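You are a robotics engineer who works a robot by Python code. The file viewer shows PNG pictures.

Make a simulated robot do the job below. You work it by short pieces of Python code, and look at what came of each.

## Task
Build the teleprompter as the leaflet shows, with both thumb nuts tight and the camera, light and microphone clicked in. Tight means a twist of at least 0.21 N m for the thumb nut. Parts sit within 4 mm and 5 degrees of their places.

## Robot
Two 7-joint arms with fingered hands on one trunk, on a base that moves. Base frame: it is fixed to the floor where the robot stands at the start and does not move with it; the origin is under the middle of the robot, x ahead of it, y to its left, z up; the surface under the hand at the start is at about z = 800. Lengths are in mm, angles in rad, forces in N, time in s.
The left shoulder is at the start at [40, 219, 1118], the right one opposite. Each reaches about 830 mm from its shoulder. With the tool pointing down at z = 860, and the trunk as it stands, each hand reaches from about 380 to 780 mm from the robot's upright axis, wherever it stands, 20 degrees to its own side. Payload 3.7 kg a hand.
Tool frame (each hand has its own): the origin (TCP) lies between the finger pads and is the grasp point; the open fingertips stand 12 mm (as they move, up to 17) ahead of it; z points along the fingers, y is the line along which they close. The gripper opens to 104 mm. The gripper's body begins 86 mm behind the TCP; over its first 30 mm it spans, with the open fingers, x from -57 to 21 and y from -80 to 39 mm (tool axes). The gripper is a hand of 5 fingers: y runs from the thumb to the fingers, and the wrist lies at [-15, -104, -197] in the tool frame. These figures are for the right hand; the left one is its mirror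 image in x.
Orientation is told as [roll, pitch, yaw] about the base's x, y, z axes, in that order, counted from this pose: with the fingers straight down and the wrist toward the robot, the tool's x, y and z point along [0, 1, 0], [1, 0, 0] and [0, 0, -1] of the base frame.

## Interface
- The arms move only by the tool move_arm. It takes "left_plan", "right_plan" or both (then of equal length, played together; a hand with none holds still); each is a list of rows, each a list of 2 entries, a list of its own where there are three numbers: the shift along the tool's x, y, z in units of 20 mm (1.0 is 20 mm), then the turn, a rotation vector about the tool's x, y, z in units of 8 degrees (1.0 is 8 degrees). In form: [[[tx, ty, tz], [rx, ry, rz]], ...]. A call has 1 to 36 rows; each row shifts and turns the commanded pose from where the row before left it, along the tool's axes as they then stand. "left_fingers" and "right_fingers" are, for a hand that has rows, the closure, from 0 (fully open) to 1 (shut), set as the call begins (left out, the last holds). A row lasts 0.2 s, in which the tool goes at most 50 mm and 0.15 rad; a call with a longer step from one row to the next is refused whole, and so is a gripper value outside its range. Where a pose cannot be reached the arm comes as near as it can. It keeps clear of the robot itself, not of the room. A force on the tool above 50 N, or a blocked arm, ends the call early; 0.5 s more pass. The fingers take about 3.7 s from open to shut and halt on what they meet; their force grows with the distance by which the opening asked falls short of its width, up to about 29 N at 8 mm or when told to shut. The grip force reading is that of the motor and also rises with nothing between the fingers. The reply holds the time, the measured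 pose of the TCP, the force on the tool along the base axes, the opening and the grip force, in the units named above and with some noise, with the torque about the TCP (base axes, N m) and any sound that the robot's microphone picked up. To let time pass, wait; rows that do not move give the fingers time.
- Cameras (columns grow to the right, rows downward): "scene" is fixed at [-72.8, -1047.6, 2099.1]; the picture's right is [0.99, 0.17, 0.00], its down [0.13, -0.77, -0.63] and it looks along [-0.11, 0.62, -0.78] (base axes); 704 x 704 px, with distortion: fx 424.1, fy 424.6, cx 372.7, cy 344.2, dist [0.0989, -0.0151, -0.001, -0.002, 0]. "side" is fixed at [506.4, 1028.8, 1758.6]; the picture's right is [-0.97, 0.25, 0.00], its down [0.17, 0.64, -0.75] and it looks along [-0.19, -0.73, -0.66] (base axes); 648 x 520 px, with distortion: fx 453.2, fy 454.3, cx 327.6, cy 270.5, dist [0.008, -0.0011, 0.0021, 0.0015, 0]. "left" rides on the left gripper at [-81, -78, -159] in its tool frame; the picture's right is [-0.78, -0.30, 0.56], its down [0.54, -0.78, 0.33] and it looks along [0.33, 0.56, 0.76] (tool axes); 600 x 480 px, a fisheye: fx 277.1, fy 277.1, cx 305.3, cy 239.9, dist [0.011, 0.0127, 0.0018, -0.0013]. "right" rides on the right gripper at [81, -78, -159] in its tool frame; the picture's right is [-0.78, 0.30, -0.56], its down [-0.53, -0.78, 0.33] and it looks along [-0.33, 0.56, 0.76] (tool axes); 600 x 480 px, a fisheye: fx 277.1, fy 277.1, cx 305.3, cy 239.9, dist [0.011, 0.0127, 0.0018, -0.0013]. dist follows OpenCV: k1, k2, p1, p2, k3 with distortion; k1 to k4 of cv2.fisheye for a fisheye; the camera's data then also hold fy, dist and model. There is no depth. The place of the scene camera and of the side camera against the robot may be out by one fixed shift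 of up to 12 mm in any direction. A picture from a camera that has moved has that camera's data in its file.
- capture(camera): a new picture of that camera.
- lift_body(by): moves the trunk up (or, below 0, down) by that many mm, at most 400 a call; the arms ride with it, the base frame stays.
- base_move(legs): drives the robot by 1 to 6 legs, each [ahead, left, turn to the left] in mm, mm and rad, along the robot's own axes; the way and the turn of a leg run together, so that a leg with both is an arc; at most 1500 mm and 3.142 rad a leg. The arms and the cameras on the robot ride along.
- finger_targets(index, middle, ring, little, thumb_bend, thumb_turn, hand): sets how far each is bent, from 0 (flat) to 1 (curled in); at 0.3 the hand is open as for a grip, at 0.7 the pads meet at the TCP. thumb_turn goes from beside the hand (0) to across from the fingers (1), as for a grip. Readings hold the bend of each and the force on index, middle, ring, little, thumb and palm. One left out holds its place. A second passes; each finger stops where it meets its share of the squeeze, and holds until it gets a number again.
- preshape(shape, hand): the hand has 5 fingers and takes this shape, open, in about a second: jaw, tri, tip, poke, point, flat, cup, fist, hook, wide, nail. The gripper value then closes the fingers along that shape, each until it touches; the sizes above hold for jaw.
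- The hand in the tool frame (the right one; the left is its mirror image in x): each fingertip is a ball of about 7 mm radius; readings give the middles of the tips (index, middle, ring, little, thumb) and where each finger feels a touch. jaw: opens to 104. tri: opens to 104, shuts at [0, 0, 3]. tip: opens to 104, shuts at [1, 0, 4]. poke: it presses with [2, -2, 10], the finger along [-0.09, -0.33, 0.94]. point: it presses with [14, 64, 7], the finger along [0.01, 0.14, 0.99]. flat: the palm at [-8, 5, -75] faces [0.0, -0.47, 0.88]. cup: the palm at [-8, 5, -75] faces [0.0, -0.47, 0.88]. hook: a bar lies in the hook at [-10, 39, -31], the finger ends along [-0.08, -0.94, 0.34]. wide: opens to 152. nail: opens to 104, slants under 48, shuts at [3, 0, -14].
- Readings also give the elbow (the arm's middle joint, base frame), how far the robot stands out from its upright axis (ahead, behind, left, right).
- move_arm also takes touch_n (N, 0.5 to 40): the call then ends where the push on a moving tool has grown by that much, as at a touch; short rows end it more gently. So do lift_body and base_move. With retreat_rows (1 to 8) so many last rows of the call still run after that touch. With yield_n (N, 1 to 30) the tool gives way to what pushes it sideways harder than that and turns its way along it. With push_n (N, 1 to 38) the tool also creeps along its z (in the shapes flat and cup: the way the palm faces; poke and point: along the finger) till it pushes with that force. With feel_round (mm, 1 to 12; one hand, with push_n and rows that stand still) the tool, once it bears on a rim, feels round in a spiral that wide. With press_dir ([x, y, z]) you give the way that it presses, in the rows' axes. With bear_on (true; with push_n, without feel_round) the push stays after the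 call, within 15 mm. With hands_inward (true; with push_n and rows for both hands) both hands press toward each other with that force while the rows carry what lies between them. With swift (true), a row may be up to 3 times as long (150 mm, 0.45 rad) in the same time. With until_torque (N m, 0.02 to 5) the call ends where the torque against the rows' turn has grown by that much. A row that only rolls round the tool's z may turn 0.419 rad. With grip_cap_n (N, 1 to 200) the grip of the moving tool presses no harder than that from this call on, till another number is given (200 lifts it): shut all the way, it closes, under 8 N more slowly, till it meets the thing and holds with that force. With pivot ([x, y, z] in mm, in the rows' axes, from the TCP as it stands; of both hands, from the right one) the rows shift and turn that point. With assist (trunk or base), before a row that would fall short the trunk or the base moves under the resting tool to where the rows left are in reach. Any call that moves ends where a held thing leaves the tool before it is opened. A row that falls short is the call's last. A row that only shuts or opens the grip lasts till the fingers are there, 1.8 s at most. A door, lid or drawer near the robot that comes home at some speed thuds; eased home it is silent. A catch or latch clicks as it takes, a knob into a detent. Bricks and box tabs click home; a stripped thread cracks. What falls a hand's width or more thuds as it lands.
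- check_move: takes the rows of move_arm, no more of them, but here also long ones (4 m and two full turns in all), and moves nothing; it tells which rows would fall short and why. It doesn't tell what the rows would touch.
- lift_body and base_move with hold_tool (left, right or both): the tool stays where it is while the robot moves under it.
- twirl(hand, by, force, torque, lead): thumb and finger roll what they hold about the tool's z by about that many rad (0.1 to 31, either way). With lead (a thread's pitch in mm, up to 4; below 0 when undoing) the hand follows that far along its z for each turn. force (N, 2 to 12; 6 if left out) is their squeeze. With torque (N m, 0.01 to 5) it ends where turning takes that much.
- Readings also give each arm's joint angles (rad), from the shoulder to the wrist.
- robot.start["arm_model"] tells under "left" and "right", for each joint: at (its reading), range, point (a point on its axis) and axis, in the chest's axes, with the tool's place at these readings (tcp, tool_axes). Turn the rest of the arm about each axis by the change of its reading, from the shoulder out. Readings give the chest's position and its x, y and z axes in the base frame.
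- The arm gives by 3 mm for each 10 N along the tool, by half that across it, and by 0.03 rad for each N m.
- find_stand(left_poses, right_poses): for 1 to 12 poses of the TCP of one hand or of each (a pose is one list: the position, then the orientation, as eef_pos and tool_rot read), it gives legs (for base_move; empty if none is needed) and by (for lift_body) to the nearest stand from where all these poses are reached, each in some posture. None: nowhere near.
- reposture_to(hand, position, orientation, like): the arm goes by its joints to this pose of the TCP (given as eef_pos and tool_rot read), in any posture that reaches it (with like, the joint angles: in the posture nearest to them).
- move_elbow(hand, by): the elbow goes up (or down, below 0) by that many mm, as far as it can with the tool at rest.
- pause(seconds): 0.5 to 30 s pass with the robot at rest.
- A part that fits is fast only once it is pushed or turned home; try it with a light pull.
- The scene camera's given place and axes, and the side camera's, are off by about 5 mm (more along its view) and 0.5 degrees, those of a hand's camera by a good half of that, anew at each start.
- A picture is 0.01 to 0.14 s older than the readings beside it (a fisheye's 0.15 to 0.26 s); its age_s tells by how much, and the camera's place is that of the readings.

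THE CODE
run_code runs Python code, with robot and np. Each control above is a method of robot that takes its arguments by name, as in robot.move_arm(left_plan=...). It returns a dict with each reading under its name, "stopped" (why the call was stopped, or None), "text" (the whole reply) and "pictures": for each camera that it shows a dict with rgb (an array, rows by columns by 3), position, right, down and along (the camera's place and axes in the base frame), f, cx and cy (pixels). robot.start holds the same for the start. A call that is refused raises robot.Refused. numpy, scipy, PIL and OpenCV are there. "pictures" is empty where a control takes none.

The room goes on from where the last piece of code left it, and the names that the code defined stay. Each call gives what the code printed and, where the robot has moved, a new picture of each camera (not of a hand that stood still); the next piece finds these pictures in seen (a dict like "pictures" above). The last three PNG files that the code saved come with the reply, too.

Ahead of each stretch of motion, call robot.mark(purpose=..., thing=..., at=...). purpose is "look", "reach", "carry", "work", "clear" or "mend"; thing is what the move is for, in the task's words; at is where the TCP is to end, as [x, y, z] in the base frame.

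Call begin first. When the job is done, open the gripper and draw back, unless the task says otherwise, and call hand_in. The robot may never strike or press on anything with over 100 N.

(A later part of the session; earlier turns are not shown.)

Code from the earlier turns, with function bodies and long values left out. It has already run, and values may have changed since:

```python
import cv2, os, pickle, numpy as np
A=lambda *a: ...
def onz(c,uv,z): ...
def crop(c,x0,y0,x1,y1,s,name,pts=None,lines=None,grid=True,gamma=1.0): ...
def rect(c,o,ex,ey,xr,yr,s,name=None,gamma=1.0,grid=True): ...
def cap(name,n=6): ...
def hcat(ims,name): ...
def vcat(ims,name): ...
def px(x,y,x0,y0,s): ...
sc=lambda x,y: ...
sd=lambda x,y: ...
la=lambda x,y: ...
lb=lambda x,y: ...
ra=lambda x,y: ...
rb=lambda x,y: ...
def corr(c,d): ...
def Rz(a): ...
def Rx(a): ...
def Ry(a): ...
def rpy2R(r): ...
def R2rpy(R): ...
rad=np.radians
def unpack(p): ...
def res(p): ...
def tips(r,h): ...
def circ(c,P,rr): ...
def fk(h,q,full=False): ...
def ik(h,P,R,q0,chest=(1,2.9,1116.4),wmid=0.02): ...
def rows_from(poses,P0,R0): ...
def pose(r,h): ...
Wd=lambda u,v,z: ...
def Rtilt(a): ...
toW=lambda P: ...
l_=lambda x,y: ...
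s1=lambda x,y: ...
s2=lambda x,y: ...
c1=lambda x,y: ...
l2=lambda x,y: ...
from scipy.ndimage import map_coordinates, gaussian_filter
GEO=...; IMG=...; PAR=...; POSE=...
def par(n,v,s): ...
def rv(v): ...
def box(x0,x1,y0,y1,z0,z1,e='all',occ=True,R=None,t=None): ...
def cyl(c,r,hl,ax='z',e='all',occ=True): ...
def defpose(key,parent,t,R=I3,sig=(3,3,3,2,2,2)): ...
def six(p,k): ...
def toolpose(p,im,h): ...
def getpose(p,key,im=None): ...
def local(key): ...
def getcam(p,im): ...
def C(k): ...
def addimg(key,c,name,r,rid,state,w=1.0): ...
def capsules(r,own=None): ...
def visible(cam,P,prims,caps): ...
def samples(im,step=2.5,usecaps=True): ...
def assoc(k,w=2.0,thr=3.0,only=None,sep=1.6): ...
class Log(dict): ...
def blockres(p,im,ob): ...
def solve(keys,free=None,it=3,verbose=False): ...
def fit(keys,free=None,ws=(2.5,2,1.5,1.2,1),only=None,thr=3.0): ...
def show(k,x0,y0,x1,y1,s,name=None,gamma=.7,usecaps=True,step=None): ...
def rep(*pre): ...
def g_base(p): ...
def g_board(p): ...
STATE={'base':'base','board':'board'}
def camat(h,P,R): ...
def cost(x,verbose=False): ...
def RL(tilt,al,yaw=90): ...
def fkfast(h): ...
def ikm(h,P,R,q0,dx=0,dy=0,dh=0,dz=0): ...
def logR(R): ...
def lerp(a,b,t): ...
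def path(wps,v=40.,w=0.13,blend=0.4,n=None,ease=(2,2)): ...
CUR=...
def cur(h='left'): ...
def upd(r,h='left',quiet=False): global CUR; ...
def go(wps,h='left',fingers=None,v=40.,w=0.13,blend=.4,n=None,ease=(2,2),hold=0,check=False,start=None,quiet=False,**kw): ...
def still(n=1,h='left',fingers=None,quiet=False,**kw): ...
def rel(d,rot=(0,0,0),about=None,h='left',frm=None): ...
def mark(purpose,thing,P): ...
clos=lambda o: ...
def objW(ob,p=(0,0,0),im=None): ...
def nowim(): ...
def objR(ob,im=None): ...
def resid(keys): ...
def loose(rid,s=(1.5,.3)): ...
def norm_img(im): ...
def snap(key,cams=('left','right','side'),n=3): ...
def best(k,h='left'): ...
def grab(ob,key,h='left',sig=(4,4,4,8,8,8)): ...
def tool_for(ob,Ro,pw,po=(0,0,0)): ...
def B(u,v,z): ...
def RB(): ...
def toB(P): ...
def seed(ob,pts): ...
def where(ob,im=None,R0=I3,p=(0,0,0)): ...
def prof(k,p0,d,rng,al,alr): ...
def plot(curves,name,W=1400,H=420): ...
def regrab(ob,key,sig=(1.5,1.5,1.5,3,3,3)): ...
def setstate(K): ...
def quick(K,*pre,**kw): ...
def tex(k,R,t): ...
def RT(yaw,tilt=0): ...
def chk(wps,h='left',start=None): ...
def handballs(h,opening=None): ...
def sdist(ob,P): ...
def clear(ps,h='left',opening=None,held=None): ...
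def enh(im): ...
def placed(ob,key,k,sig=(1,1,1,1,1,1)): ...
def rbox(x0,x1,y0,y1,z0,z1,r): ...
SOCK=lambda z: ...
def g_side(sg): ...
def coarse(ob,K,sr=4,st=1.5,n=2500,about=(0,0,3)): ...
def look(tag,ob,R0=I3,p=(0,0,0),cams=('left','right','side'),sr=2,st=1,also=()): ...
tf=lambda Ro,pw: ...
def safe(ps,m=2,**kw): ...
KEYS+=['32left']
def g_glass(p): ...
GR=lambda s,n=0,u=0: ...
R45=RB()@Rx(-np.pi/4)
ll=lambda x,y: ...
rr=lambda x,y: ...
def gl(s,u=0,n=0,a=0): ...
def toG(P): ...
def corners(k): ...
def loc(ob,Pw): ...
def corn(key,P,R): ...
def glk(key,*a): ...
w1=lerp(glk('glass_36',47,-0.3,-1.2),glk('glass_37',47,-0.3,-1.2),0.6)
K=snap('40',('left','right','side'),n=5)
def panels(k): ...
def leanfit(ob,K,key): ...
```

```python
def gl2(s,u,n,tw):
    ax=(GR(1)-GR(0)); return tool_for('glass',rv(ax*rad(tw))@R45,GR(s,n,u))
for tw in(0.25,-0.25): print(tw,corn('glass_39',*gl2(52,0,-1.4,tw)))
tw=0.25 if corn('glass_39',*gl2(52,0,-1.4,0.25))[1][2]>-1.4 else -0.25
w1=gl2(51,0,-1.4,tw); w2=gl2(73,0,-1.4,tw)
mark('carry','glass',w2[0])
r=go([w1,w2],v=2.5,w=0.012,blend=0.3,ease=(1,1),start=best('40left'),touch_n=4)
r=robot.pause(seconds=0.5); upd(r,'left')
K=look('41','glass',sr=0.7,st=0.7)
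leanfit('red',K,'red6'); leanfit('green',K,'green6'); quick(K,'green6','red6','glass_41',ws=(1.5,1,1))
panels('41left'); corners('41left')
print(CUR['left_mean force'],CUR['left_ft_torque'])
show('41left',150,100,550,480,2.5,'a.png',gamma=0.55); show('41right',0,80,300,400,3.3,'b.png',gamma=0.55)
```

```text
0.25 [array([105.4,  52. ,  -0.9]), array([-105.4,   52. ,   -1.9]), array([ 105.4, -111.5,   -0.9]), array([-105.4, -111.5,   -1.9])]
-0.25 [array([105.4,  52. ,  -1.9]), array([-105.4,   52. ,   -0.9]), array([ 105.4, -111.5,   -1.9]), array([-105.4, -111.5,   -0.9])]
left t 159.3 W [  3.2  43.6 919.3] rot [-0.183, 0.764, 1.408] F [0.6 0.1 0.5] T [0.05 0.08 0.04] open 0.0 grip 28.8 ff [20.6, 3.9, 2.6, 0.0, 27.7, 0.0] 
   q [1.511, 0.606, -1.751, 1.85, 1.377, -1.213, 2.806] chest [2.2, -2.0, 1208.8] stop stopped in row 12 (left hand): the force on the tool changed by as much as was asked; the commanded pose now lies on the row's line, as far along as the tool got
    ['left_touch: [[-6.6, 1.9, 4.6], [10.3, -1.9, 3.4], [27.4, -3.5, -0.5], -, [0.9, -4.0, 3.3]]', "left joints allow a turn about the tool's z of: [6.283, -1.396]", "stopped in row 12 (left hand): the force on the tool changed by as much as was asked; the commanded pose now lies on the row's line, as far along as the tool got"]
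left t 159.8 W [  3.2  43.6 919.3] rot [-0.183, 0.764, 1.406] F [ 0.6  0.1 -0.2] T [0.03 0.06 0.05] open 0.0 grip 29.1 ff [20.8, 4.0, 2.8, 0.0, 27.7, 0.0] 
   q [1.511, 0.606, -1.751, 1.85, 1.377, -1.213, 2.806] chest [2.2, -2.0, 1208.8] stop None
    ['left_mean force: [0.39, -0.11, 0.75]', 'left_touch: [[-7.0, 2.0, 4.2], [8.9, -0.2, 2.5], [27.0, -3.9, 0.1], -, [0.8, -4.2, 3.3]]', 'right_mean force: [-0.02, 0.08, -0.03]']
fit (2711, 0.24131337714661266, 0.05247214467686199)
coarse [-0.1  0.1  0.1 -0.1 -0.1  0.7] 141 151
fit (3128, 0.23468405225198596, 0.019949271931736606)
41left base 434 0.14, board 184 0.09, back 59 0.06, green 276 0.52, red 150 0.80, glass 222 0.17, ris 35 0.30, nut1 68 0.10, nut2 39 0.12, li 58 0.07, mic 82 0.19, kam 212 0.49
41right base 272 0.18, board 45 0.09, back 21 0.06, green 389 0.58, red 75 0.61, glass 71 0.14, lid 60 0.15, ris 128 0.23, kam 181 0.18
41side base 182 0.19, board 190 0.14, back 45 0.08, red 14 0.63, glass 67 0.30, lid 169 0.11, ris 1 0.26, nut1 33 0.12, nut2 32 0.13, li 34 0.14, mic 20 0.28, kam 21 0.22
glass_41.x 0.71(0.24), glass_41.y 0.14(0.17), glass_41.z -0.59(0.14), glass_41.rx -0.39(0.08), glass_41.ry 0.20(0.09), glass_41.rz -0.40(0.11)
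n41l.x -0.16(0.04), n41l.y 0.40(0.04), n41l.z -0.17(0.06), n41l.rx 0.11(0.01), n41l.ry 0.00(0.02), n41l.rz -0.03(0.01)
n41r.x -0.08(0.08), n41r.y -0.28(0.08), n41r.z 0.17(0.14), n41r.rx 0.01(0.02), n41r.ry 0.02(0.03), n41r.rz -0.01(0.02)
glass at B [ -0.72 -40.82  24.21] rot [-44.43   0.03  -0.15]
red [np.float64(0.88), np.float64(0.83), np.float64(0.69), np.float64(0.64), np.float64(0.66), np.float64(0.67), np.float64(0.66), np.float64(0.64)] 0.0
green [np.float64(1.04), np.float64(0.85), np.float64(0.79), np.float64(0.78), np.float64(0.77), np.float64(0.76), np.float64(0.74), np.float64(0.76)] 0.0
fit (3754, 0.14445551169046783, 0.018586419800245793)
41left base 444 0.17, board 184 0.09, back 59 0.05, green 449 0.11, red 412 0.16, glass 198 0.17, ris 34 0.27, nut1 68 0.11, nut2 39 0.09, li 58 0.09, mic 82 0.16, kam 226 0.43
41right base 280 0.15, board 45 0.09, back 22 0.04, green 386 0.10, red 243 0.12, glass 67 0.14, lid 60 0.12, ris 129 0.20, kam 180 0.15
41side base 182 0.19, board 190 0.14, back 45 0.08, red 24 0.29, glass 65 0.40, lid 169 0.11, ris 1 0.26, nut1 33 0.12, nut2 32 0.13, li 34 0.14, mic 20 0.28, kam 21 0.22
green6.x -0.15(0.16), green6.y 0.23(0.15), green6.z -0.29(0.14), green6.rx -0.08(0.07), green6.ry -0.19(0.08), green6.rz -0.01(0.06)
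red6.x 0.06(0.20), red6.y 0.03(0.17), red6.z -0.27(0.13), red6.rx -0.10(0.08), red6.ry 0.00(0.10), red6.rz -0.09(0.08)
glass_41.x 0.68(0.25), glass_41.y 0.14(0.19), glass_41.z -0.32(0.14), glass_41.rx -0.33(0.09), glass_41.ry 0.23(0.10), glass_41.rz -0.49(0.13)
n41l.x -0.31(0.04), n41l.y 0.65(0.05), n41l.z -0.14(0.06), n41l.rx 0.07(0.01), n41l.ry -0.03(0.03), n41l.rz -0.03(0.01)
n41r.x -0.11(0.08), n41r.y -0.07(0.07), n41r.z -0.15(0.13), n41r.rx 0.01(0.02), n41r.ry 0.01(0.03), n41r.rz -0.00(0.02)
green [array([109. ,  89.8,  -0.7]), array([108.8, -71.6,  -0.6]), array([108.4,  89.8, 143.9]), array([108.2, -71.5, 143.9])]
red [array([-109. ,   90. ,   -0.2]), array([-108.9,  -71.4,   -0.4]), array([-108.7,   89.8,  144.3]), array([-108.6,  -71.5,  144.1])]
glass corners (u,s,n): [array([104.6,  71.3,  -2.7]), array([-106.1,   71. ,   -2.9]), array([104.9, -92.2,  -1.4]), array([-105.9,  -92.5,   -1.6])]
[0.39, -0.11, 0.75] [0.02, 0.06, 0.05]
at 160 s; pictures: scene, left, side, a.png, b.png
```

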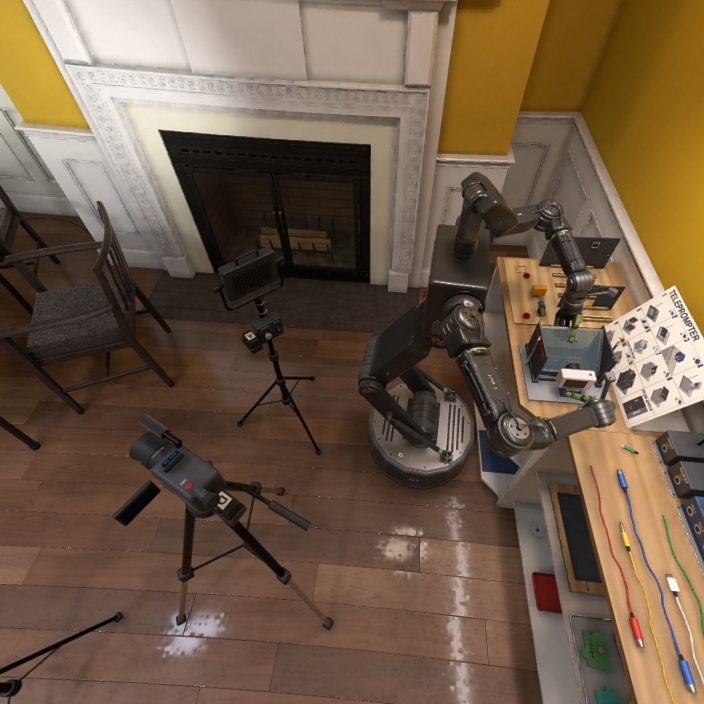

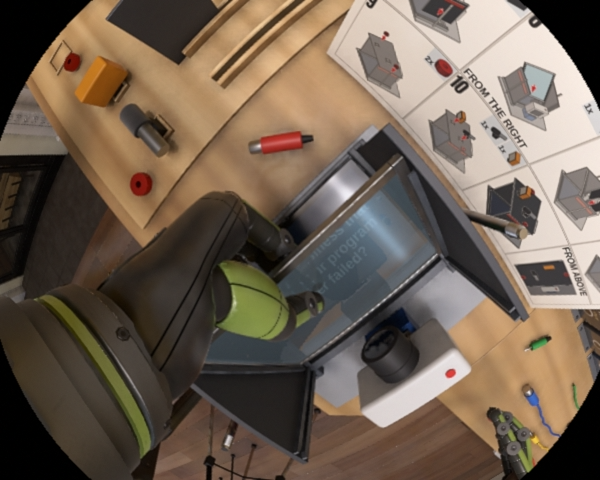

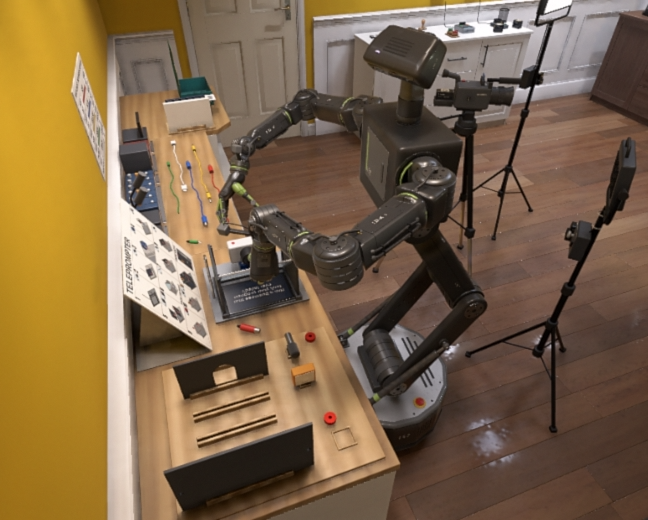

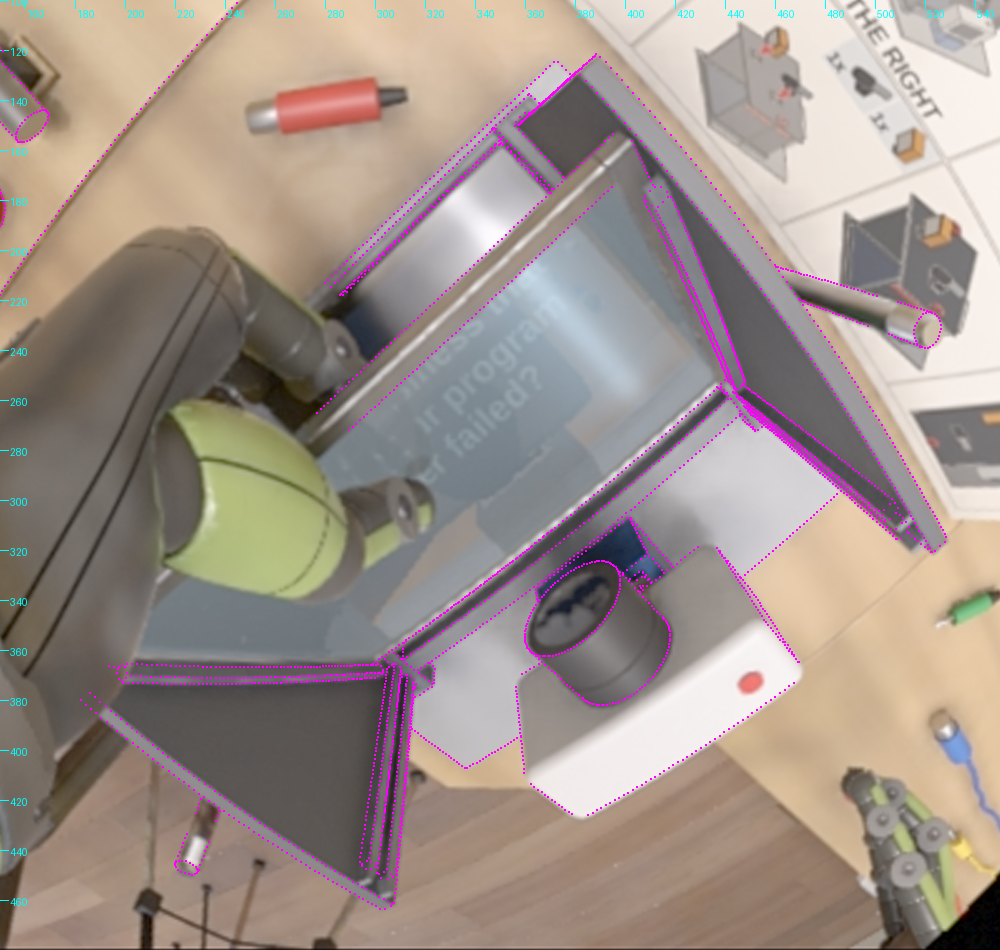

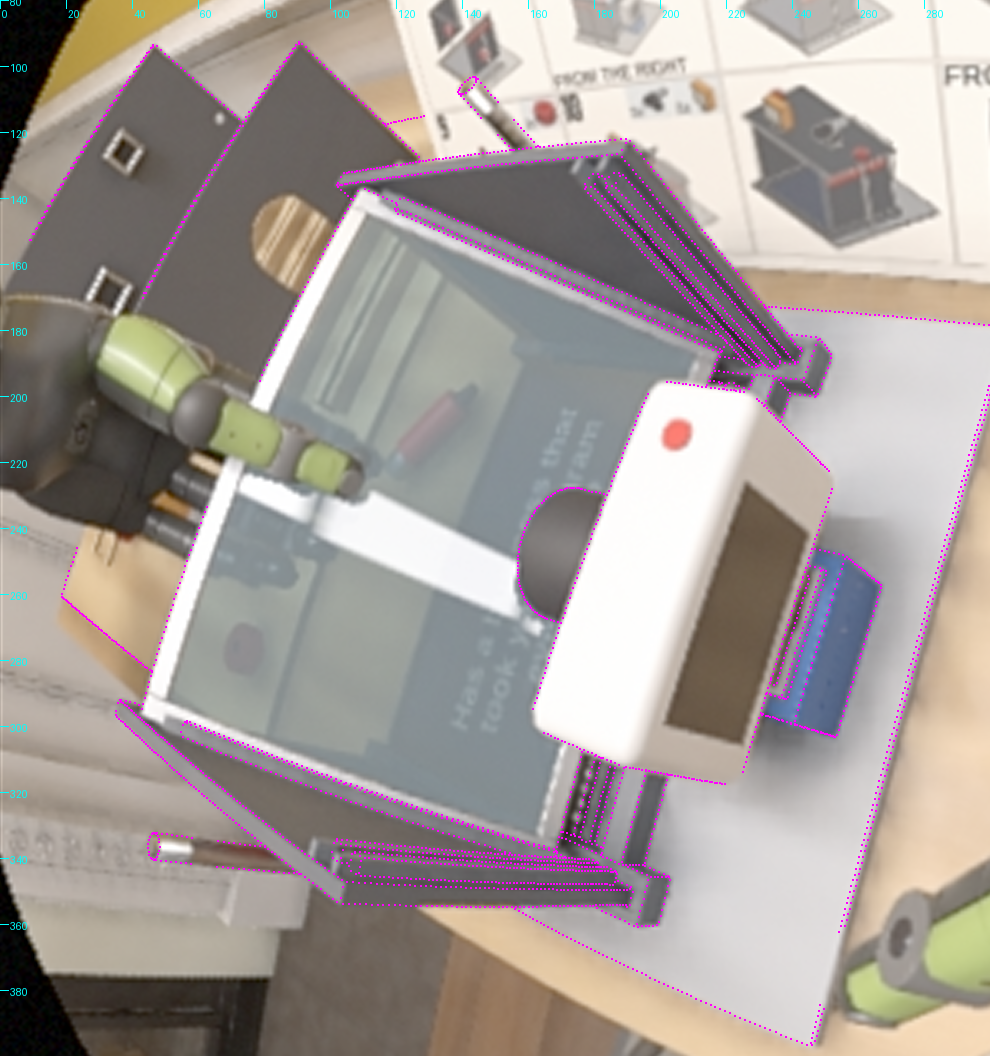

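```python
KEYS+=['38left','38right','40left','40right','41left','41right','41side']
where('back',None); print(GEO['back'](PAR)[0][:3], len(GEO['back'](PAR)))
q0=A(CUR['left_joint angles'])
for yaw in(81,-99):
    q=q0.copy()
    if yaw<0: q=A(1.5,0.6,-1.7,1.8,1.4,-1.5,-0.3)
    for nm,P in(('pick',B(147,318,105)),('up',B(147,318,160)),('mid',B(40,100,290)),('above',B(0,-60,270)),('down',B(0,-60,125))):
        bestm=None
        for q00 in(q,A(0.6,1.6,0.1,2.1,1.7,-1.5,0.6+rad(yaw)),A(1.9,0.3,-1.5,1.5,1.9,-1.6,1.2+rad(yaw))):
            qq,m=ikm('left',P,RT(yaw),q00,dz=90)
            if bestm is None or m>bestm[1]+.02: bestm=(qq,m)
        q=bestm[0]; print(yaw,nm,q.round(2),round(bestm[1],3))
```

```text
back at B [147.17 318.13  -3.98] rot [ 0.04  0.   -0.07]
('b', array([ 0.   ,  0.   , 63.794]), array([104.835,   1.832,  63.794])) 1
81 pick [ 1.63  0.55 -2.03  1.2   1.24 -1.56  2.21] 0.444
81 up [ 1.77  0.56 -2.08  1.24  1.33 -1.61  2.18] 0.398
81 mid [ 2.22  0.07 -2.24  1.41  1.98 -1.72  2.51] 0.282
81 above [ 2.05 -0.36 -2.1   0.96  2.03 -1.89  2.59] 0.045
81 down [ 1.65 -0.33 -2.02  0.96  1.67 -1.83  2.74] 0.067
-99 pick [ 1.4   0.51 -1.53  0.3   2.19 -1.61 -1.89] 0.265
-99 up [ 1.51  0.59 -1.62  0.45  2.26 -1.63 -1.78] 0.381
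-99 mid [ 1.68  0.67 -1.45  1.45  2.12 -1.33 -0.85] 0.672
-99 above [ 1.61  0.32 -1.39  1.43  1.9  -1.2  -0.54] 0.718
-99 down [ 1.28  0.31 -1.38  1.43  1.65 -1.08 -0.63] 0.716
at 160 s; pictures: none, as the robot has not moved
```

```python
im=IMG['41left']; Ro,to=getpose(PAR,STATE['glass'],im); Rbs,tbs=getpose(PAR,'base',im)
defpose('glass7','base',Rbs.T@(to-tbs),Rbs.T@Ro,(1,1,1,.5,.5,.5)); held=STATE['glass']; STATE['glass']='glass7'
P0,R0=cur('left')
w1=(P0-R0[:,2]*68,R0)
top=objW('back',(0,0,PAR['back_h']))
w2=(B(60,190,215),RT(0,20)); w3=(top+A(0,0,55),RT(-90)); w4=(top+A(0,0,22),RT(-99))
ps=path([(P0,R0),w1,w2,w3,w4]); print(len(ps))
safe(ps,opening=26)
ok=chk([w1,w2,w3,w4])
```

```text
28
hand clearance: back 17.3@27, glass 7.3@2 of 28
every row is in reach
at 160 s; pictures: scene, side
```

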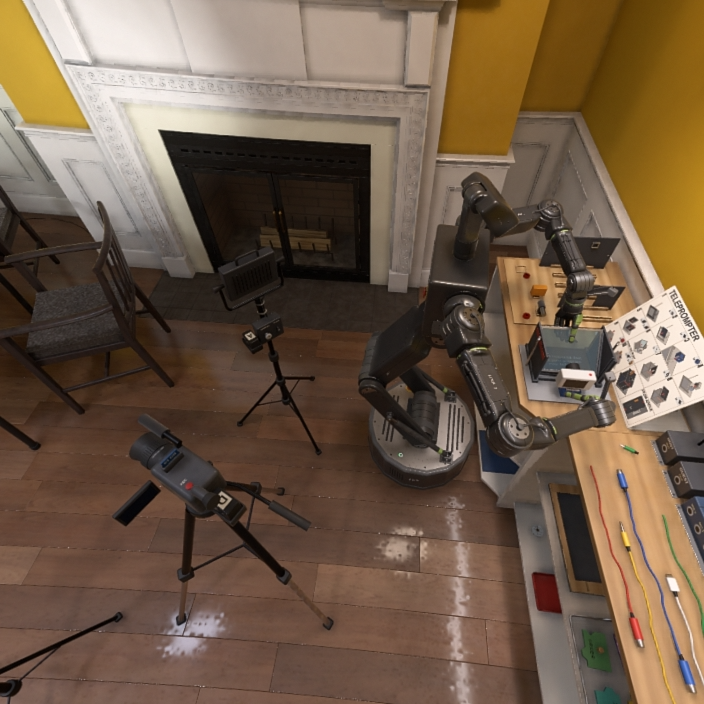

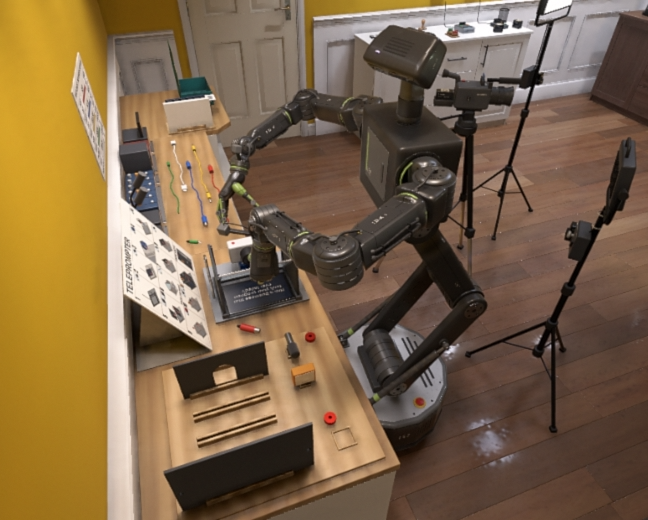

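```python
mark('clear','glass',w1[0])
r=still(1,fingers=clos(26))
mark('reach','back panel',w4[0])
r=go([w1,w2,w3,w4],hold=2)
K=snap('42'); regrab('back','back1',(1,1,.5,1,.5,1)); setstate(K)
quick(K,'back1','glass7',ws=(2.5,2,1.5,1,1)); where('back',K[0]); corners('42right')
show('42left',0,0,600,480,2,'a.png',gamma=0.6); show('42right',0,80,300,400,3.3,'b.png',gamma=0.55)
```

```text
left t 161.0 W [  3.1  43.3 919.1] rot [-0.184, 0.766, 1.401] F [ 0.3 -0.8  0.8] T [-0.01  0.01 -0.03] open 26.8 grip 0.0 ff [0.0, 0.1, 0.0, 0.0, 0.0, 0.1] 
   q [1.511, 0.606, -1.752, 1.85, 1.375, -1.211, 2.806] chest [2.1, -2.0, 1208.8] stop None
    ['left_mean force: [-0.01, 0.36, 0.29]', 'right_mean force: [0.27, 0.01, 0.06]', "left joints allow a turn about the tool's z of: [6.283, -1.396]"]
left t 167.8 W [148.7 316.9 956.6] rot [-0.003, -0.001, -1.625] F [ 0.1 -1.1 -0.2] T [-0.02  0.01 -0.02] open 26.5 grip 0.1 ff [0.1, 0.0, 0.0, 0.0, 0.0, 0.1] 
   q [1.456, 0.609, -1.496, 0.482, 2.154, -1.618, -1.765] chest [3.8, -1.7, 1207.5] stop None
    ['left_mean force: [-0.04, 0.05, -0.27]', 'right_mean force: [0.07, 0.32, -0.16]', "left joints allow a turn about the tool's z of: [0.0, -4.014]"]
fit (3037, 0.1726783955123033, 0.21160360403988085)
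42left base 432 0.24, board 221 0.25, back 144 0.22, green 174 0.21, red 129 0.15, glass 114 0.35, nut1 66 0.10, li 89 0.40, mic 57 0.26, kam 62 0.33
42right base 284 0.15, board 61 0.15, back 52 0.20, green 388 0.14, red 226 0.12, glass 82 0.10, lid 71 0.09, ris 125 0.20, nut2 6 0.10, li 28 0.13, kam 186 0.14
42side base 59 0.15, board 191 0.14, back 40 0.10, red 19 0.11, lid 171 0.12, ris 1 0.32, nut1 33 0.13, nut2 32 0.12, li 33 0.11, mic 20 0.28, kam 57 0.19
back1.x 0.09(0.20), back1.y -0.91(0.35), back1.z -0.89(0.34), back1.rx -1.56(0.20), back1.ry 0.17(0.14), back1.rz -0.13(0.10)
glass7.x 0.13(0.41), glass7.y 0.36(0.53), glass7.z -0.37(0.58), glass7.rx 0.09(0.29), glass7.ry 0.12(0.12), glass7.rz 0.08(0.14)
n42l.x 0.85(0.13), n42l.y 1.86(0.10), n42l.z -0.95(0.20), n42l.rx 0.06(0.03), n42l.ry -0.01(0.03), n42l.rz 0.03(0.02)
n42r.x 0.21(0.07), n42r.y -0.36(0.07), n42r.z 0.30(0.11), n42r.rx -0.04(0.02), n42r.ry -0.03(0.02), n42r.rz 0.01(0.01)
back at B [147.25 317.22  -4.88] rot [-1.52  0.17 -0.2 ]
glass corners (u,s,n): [array([104.7,  71.4,  -3.5]), array([-106. ,   70.9,   -3.2]), array([105.1, -92.1,  -1.9]), array([-105.7,  -92.6,   -1.6])]
at 168 s; pictures: scene, left, side, a.png, b.png
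```

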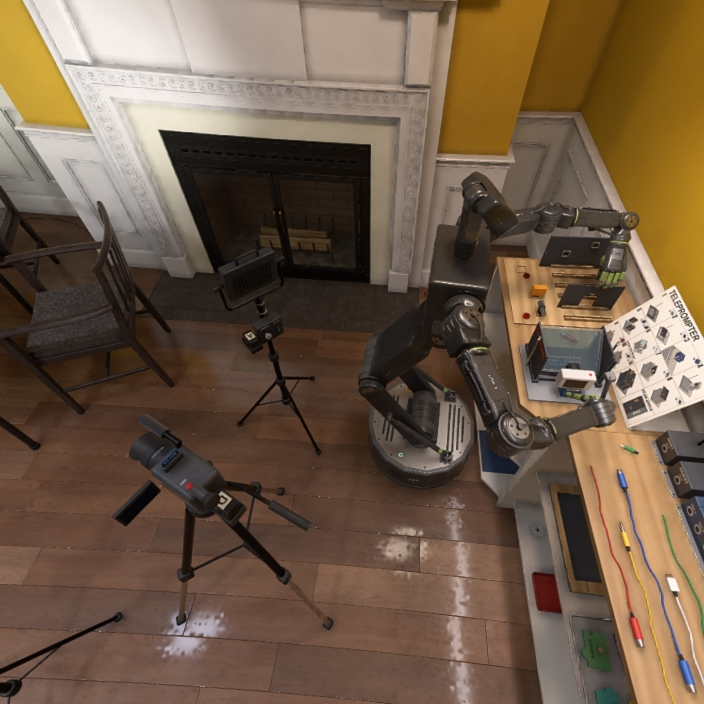

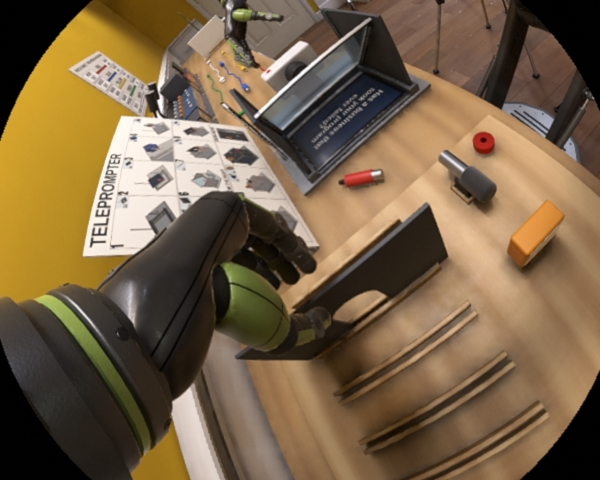

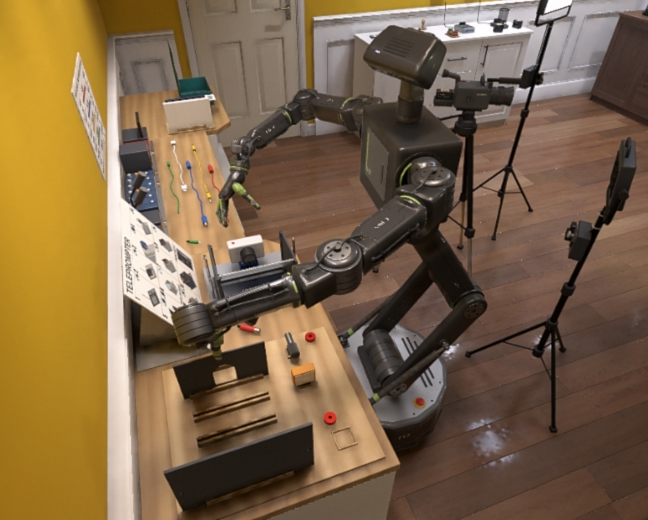

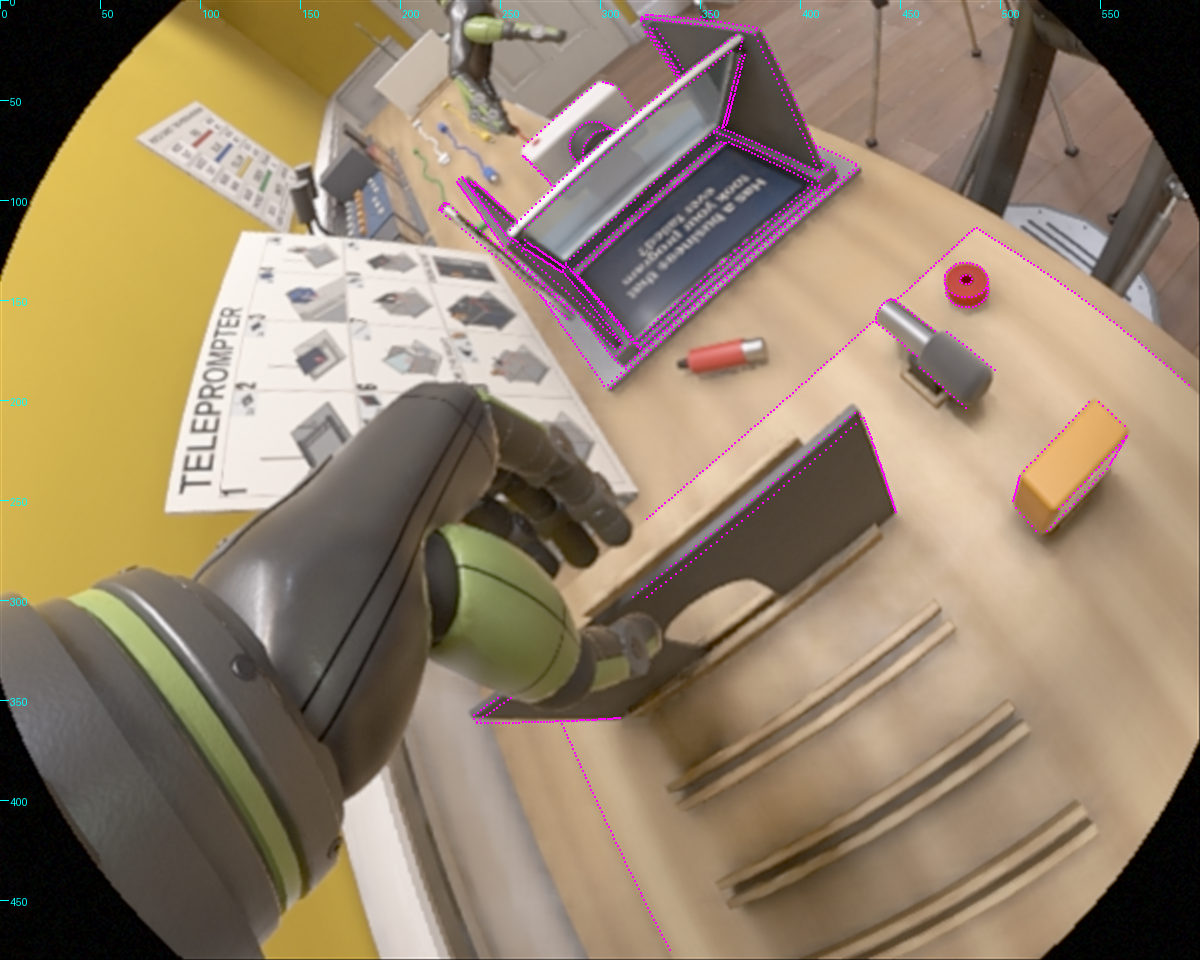

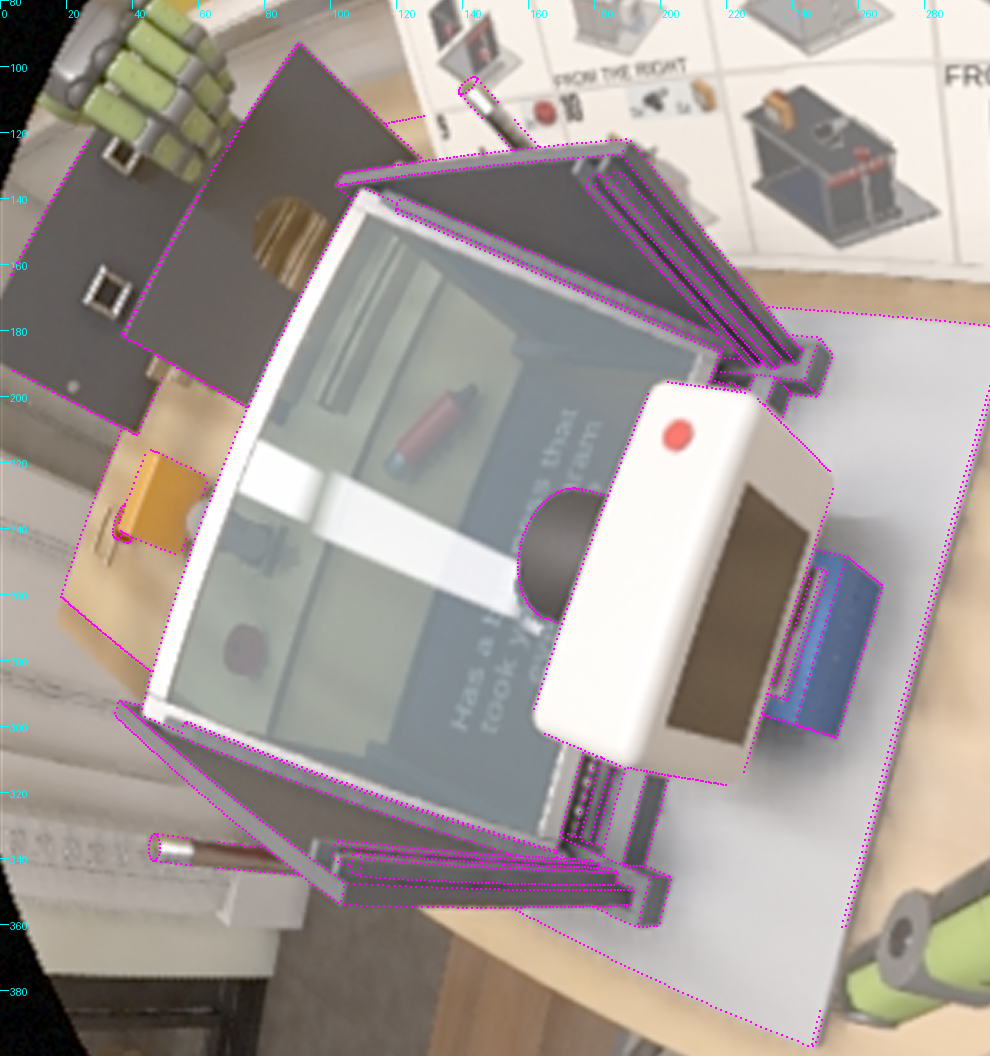

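```python
STATE['back']='back0'; setstate(K); quick(K,'zzz',ws=(2,1.5,1,1))
Pg=objW('back',(0,0,PAR['back_h']-20))
print(toB(best('42left')[0]),toB(Pg))
assert chk([(Pg,RT(-99))],start=best('42left'))
mark('reach','back panel',Pg)
r=go([(Pg,RT(-99))],v=15,ease=(1,2),start=best('42left'))
r=still(1,fingers=1.0)
print(CUR['left_fingertips'])
```

```text
fit (3082, 0.16883063784549612, 0.00845729438500461)
42left base 433 0.24, board 219 0.34, back 222 0.13, green 176 0.21, red 130 0.15, glass 113 0.40, nut1 66 0.12, li 90 0.30, mic 57 0.28, kam 62 0.35
42right base 285 0.15, board 60 0.16, back 54 0.11, green 388 0.15, red 226 0.12, glass 85 0.09, lid 71 0.10, ris 125 0.20, nut2 6 0.14, li 28 0.12, kam 186 0.13
42side base 59 0.15, board 191 0.14, back 46 0.08, red 19 0.11, lid 171 0.12, ris 1 0.32, nut1 33 0.13, nut2 32 0.12, li 33 0.11, mic 20 0.28, kam 57 0.19

n42l.x 0.79(0.10), n42l.y 2.16(0.07), n42l.z -1.50(0.13), n42l.rx -0.03(0.02), n42l.ry 0.03(0.03), n42l.rz 0.05(0.02)
n42r.x 0.23(0.07), n42r.y -0.37(0.07), n42r.z 0.31(0.11), n42r.rx -0.04(0.02), n42r.ry -0.02(0.02), n42r.rz 0.01(0.01)
[147.59  320.025 144.255] [147.167 318.063 103.604]
every row is in reach
left t 169.2 W [147.9 314.1 915.3] rot [0.001, -0.003, -1.634] F [-0.6  0.1 -0.6] T [-0.   -0.03  0.02] open 26.5 grip 0.0 ff [0.1, 0.0, 0.1, 0.1, 0.0, 0.0] 
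   q [1.384, 0.56, -1.471, 0.394, 2.138, -1.588, -1.847] chest [3.9, -1.7, 1207.5] stop None
    ["left joints allow a turn about the tool's z of: [0.0, -1.222]"]
left t 170.7 W [148.  314.5 915.2] rot [0.001, -0.003, -1.634] F [ 0.2 -0.  -0.8] T [-0.06 -0.01  0.  ] open 0.2 grip 28.8 ff [11.0, 6.2, 1.5, 0.0, 18.6, 0.0] 
   q [1.384, 0.56, -1.471, 0.394, 2.138, -1.588, -1.847] chest [4.0, -1.7, 1207.4] stop None
    ['left_mean force: [-0.07, 0.11, 0.15]', 'left_touch: [[-6.9, 3.0, 4.2], [10.4, -0.1, 3.8], [27.5, -1.7, 1.4], -, [0.0, -2.0, 2.7]]', 'right_mean force: [-0.11, -0.06, -0.28]', "left joints allow a turn about the tool's z of: [0.0, -1.222]"]
[[-6.3, 6.4, 3.9], [11.3, 4.8, 3.9], [27.7, 3.2, 1.7], [42.6, 3.4, -12.1], [-1.4, -6.7, 2.0]]
at 171 s; pictures: scene, left, side
```

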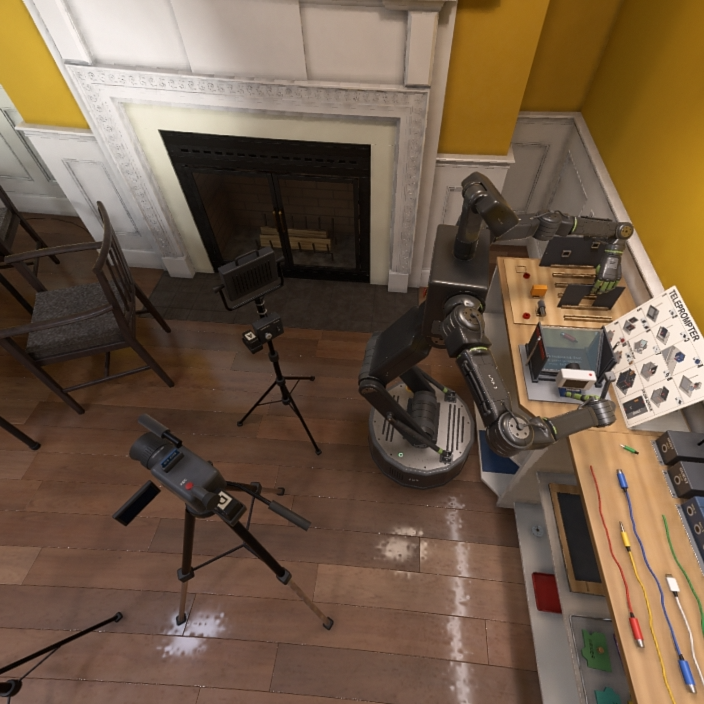

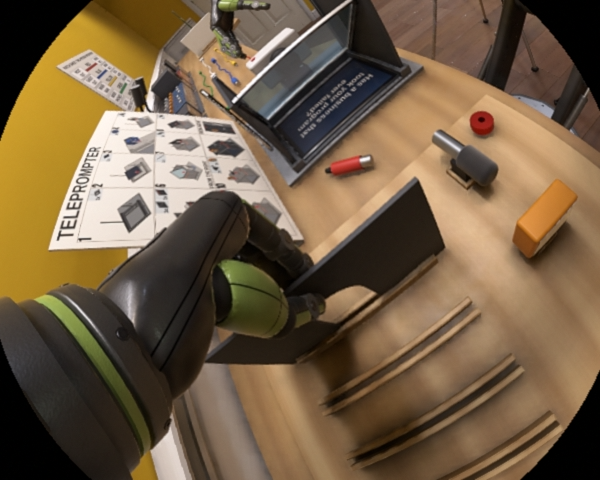

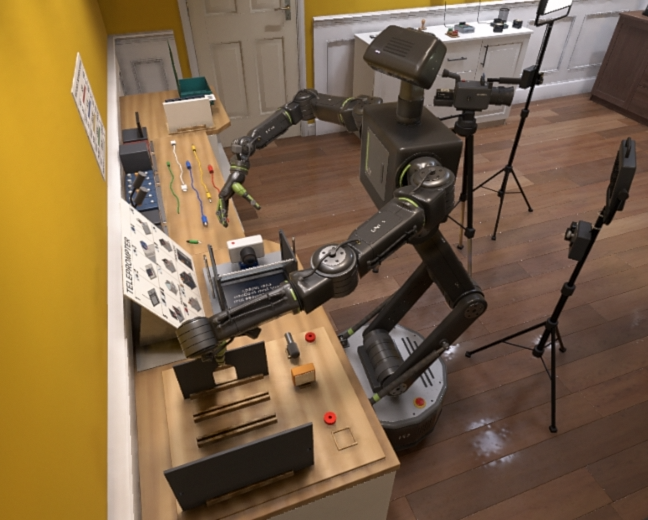

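```python
grab('back','back_h')
P0,R0=cur('left')
VB=-59.6
bk=lambda u,v,z,a=0:tool_for('back',RB()@Ry(rad(a)),B(u,v,z))
wps=[(P0+A(0,0,70),R0),bk(50,220,190),bk(0,VB+10,195),bk(0,VB,162)]
ps=path([(P0,R0)]+wps); print(len(ps)); safe(ps[3:],held='back',m=8)
assert chk(wps)
mark('carry','back panel',bk(0,VB,15)[0])
r=go(wps,hold=3)
K=look('43','back',sr=3,st=1.5)
def bcorn(k): print('back corners:',[toB(objW('back',(x*PAR['back_w']/2,0,z),IMG[k])).round(1) for z in(0,PAR['back_h']) for x in(1,-1)])
bcorn('43left'); print(CUR['left_mean force'],CUR['left_fingertips'])
show('43left',0,0,600,480,2,'a.png',gamma=0.55); show('43right',0,0,400,480,2.2,'b.png',gamma=0.55)
```

```text
16
hand clearance:  of 13
back clearance: base 33.3@9, green 18.1@12, red 17.9@12, glass 50.8@7 of 13
every row is in reach
left t 175.8 W [   1.9  -61.8 1079.3] rot [0.001, -0.001, -1.634] F [ 0.3 -0.1 -0.6] T [-0.05  0.    0.03] open 0.2 grip 29.1 ff [19.0, 6.5, 2.8, 0.0, 28.1, 0.0] 
   q [1.742, 0.337, -1.595, 1.454, 2.07, -1.063, -0.597] chest [2.0, -1.3, 1209.2] stop None
    ['left_mean force: [-0.04, -0.1, -1.12]', 'left_touch: [[-6.7, 4.1, 3.6], [11.9, -0.6, 2.9], [25.9, -5.4, -1.4], -, [0.1, -1.8, 2.9]]', 'right_mean force: [-0.09, -0.07, -0.08]', "left joints allow a turn about the tool's z of: [1.222, -2.967]"]
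fit (1936, 0.18360476629300415, 0.0479283370367452)
coarse [-0.   1.2 -0.7  4.3  1.  -5.1] 115 235
fit (2474, 0.18667513300773256, 0.023482246488162044)
43left base 301 0.30, board 20 0.16, back 291 0.20, green 230 0.14, red 193 0.22, glass 131 0.21, ris 14 0.20, kam 70 0.37
43right base 248 0.17, back 168 0.15, green 286 0.17, red 144 0.11, glass 16 0.15, ris 129 0.23, kam 182 0.16
43side base 208 0.20, board 226 0.14, back 51 0.17, green 6 0.22, red 38 0.13, glass 125 0.58, lid 168 0.11, ris 3 0.52, nut1 33 0.10, nut2 32 0.13, li 34 0.15, mic 20 0.24, kam 57 0.26
back_43.x -0.39(0.13), back_43.y 0.34(0.13), back_43.z 0.40(0.19), back_43.rx 0.17(0.10), back_43.ry -0.01(0.09), back_43.rz 0.03(0.06)
n43l.x -0.23(0.12), n43l.y -0.32(0.11), n43l.z -1.09(0.15), n43l.rx -0.01(0.03), n43l.ry 0.06(0.04), n43l.rz -0.01(0.02)
n43r.x -0.48(0.11), n43r.y -0.31(0.08), n43r.z -0.69(0.14), n43r.rx -0.03(0.04), n43r.ry -0.07(0.03), n43r.rz 0.05(0.03)
back at B [  2.48 -53.05 161.1 ] rot [ 4.35 -1.74  5.19]
back corners: [array([106.8, -43.7, 164.6]), array([-101.9,  -62.4,  157.6]), array([103.4, -53.5, 291.8]), array([-105.3,  -72.2,  284.7])]
[-0.04, -0.1, -1.12] [[-6.3, 6.4, 3.9], [14.0, 3.9, 3.1], [26.9, 0.0, -1.0], [43.1, 1.7, -12.2], [-1.4, -6.7, 2.0]]
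at 176 s; pictures: scene, left, side, a.png, b.png
```

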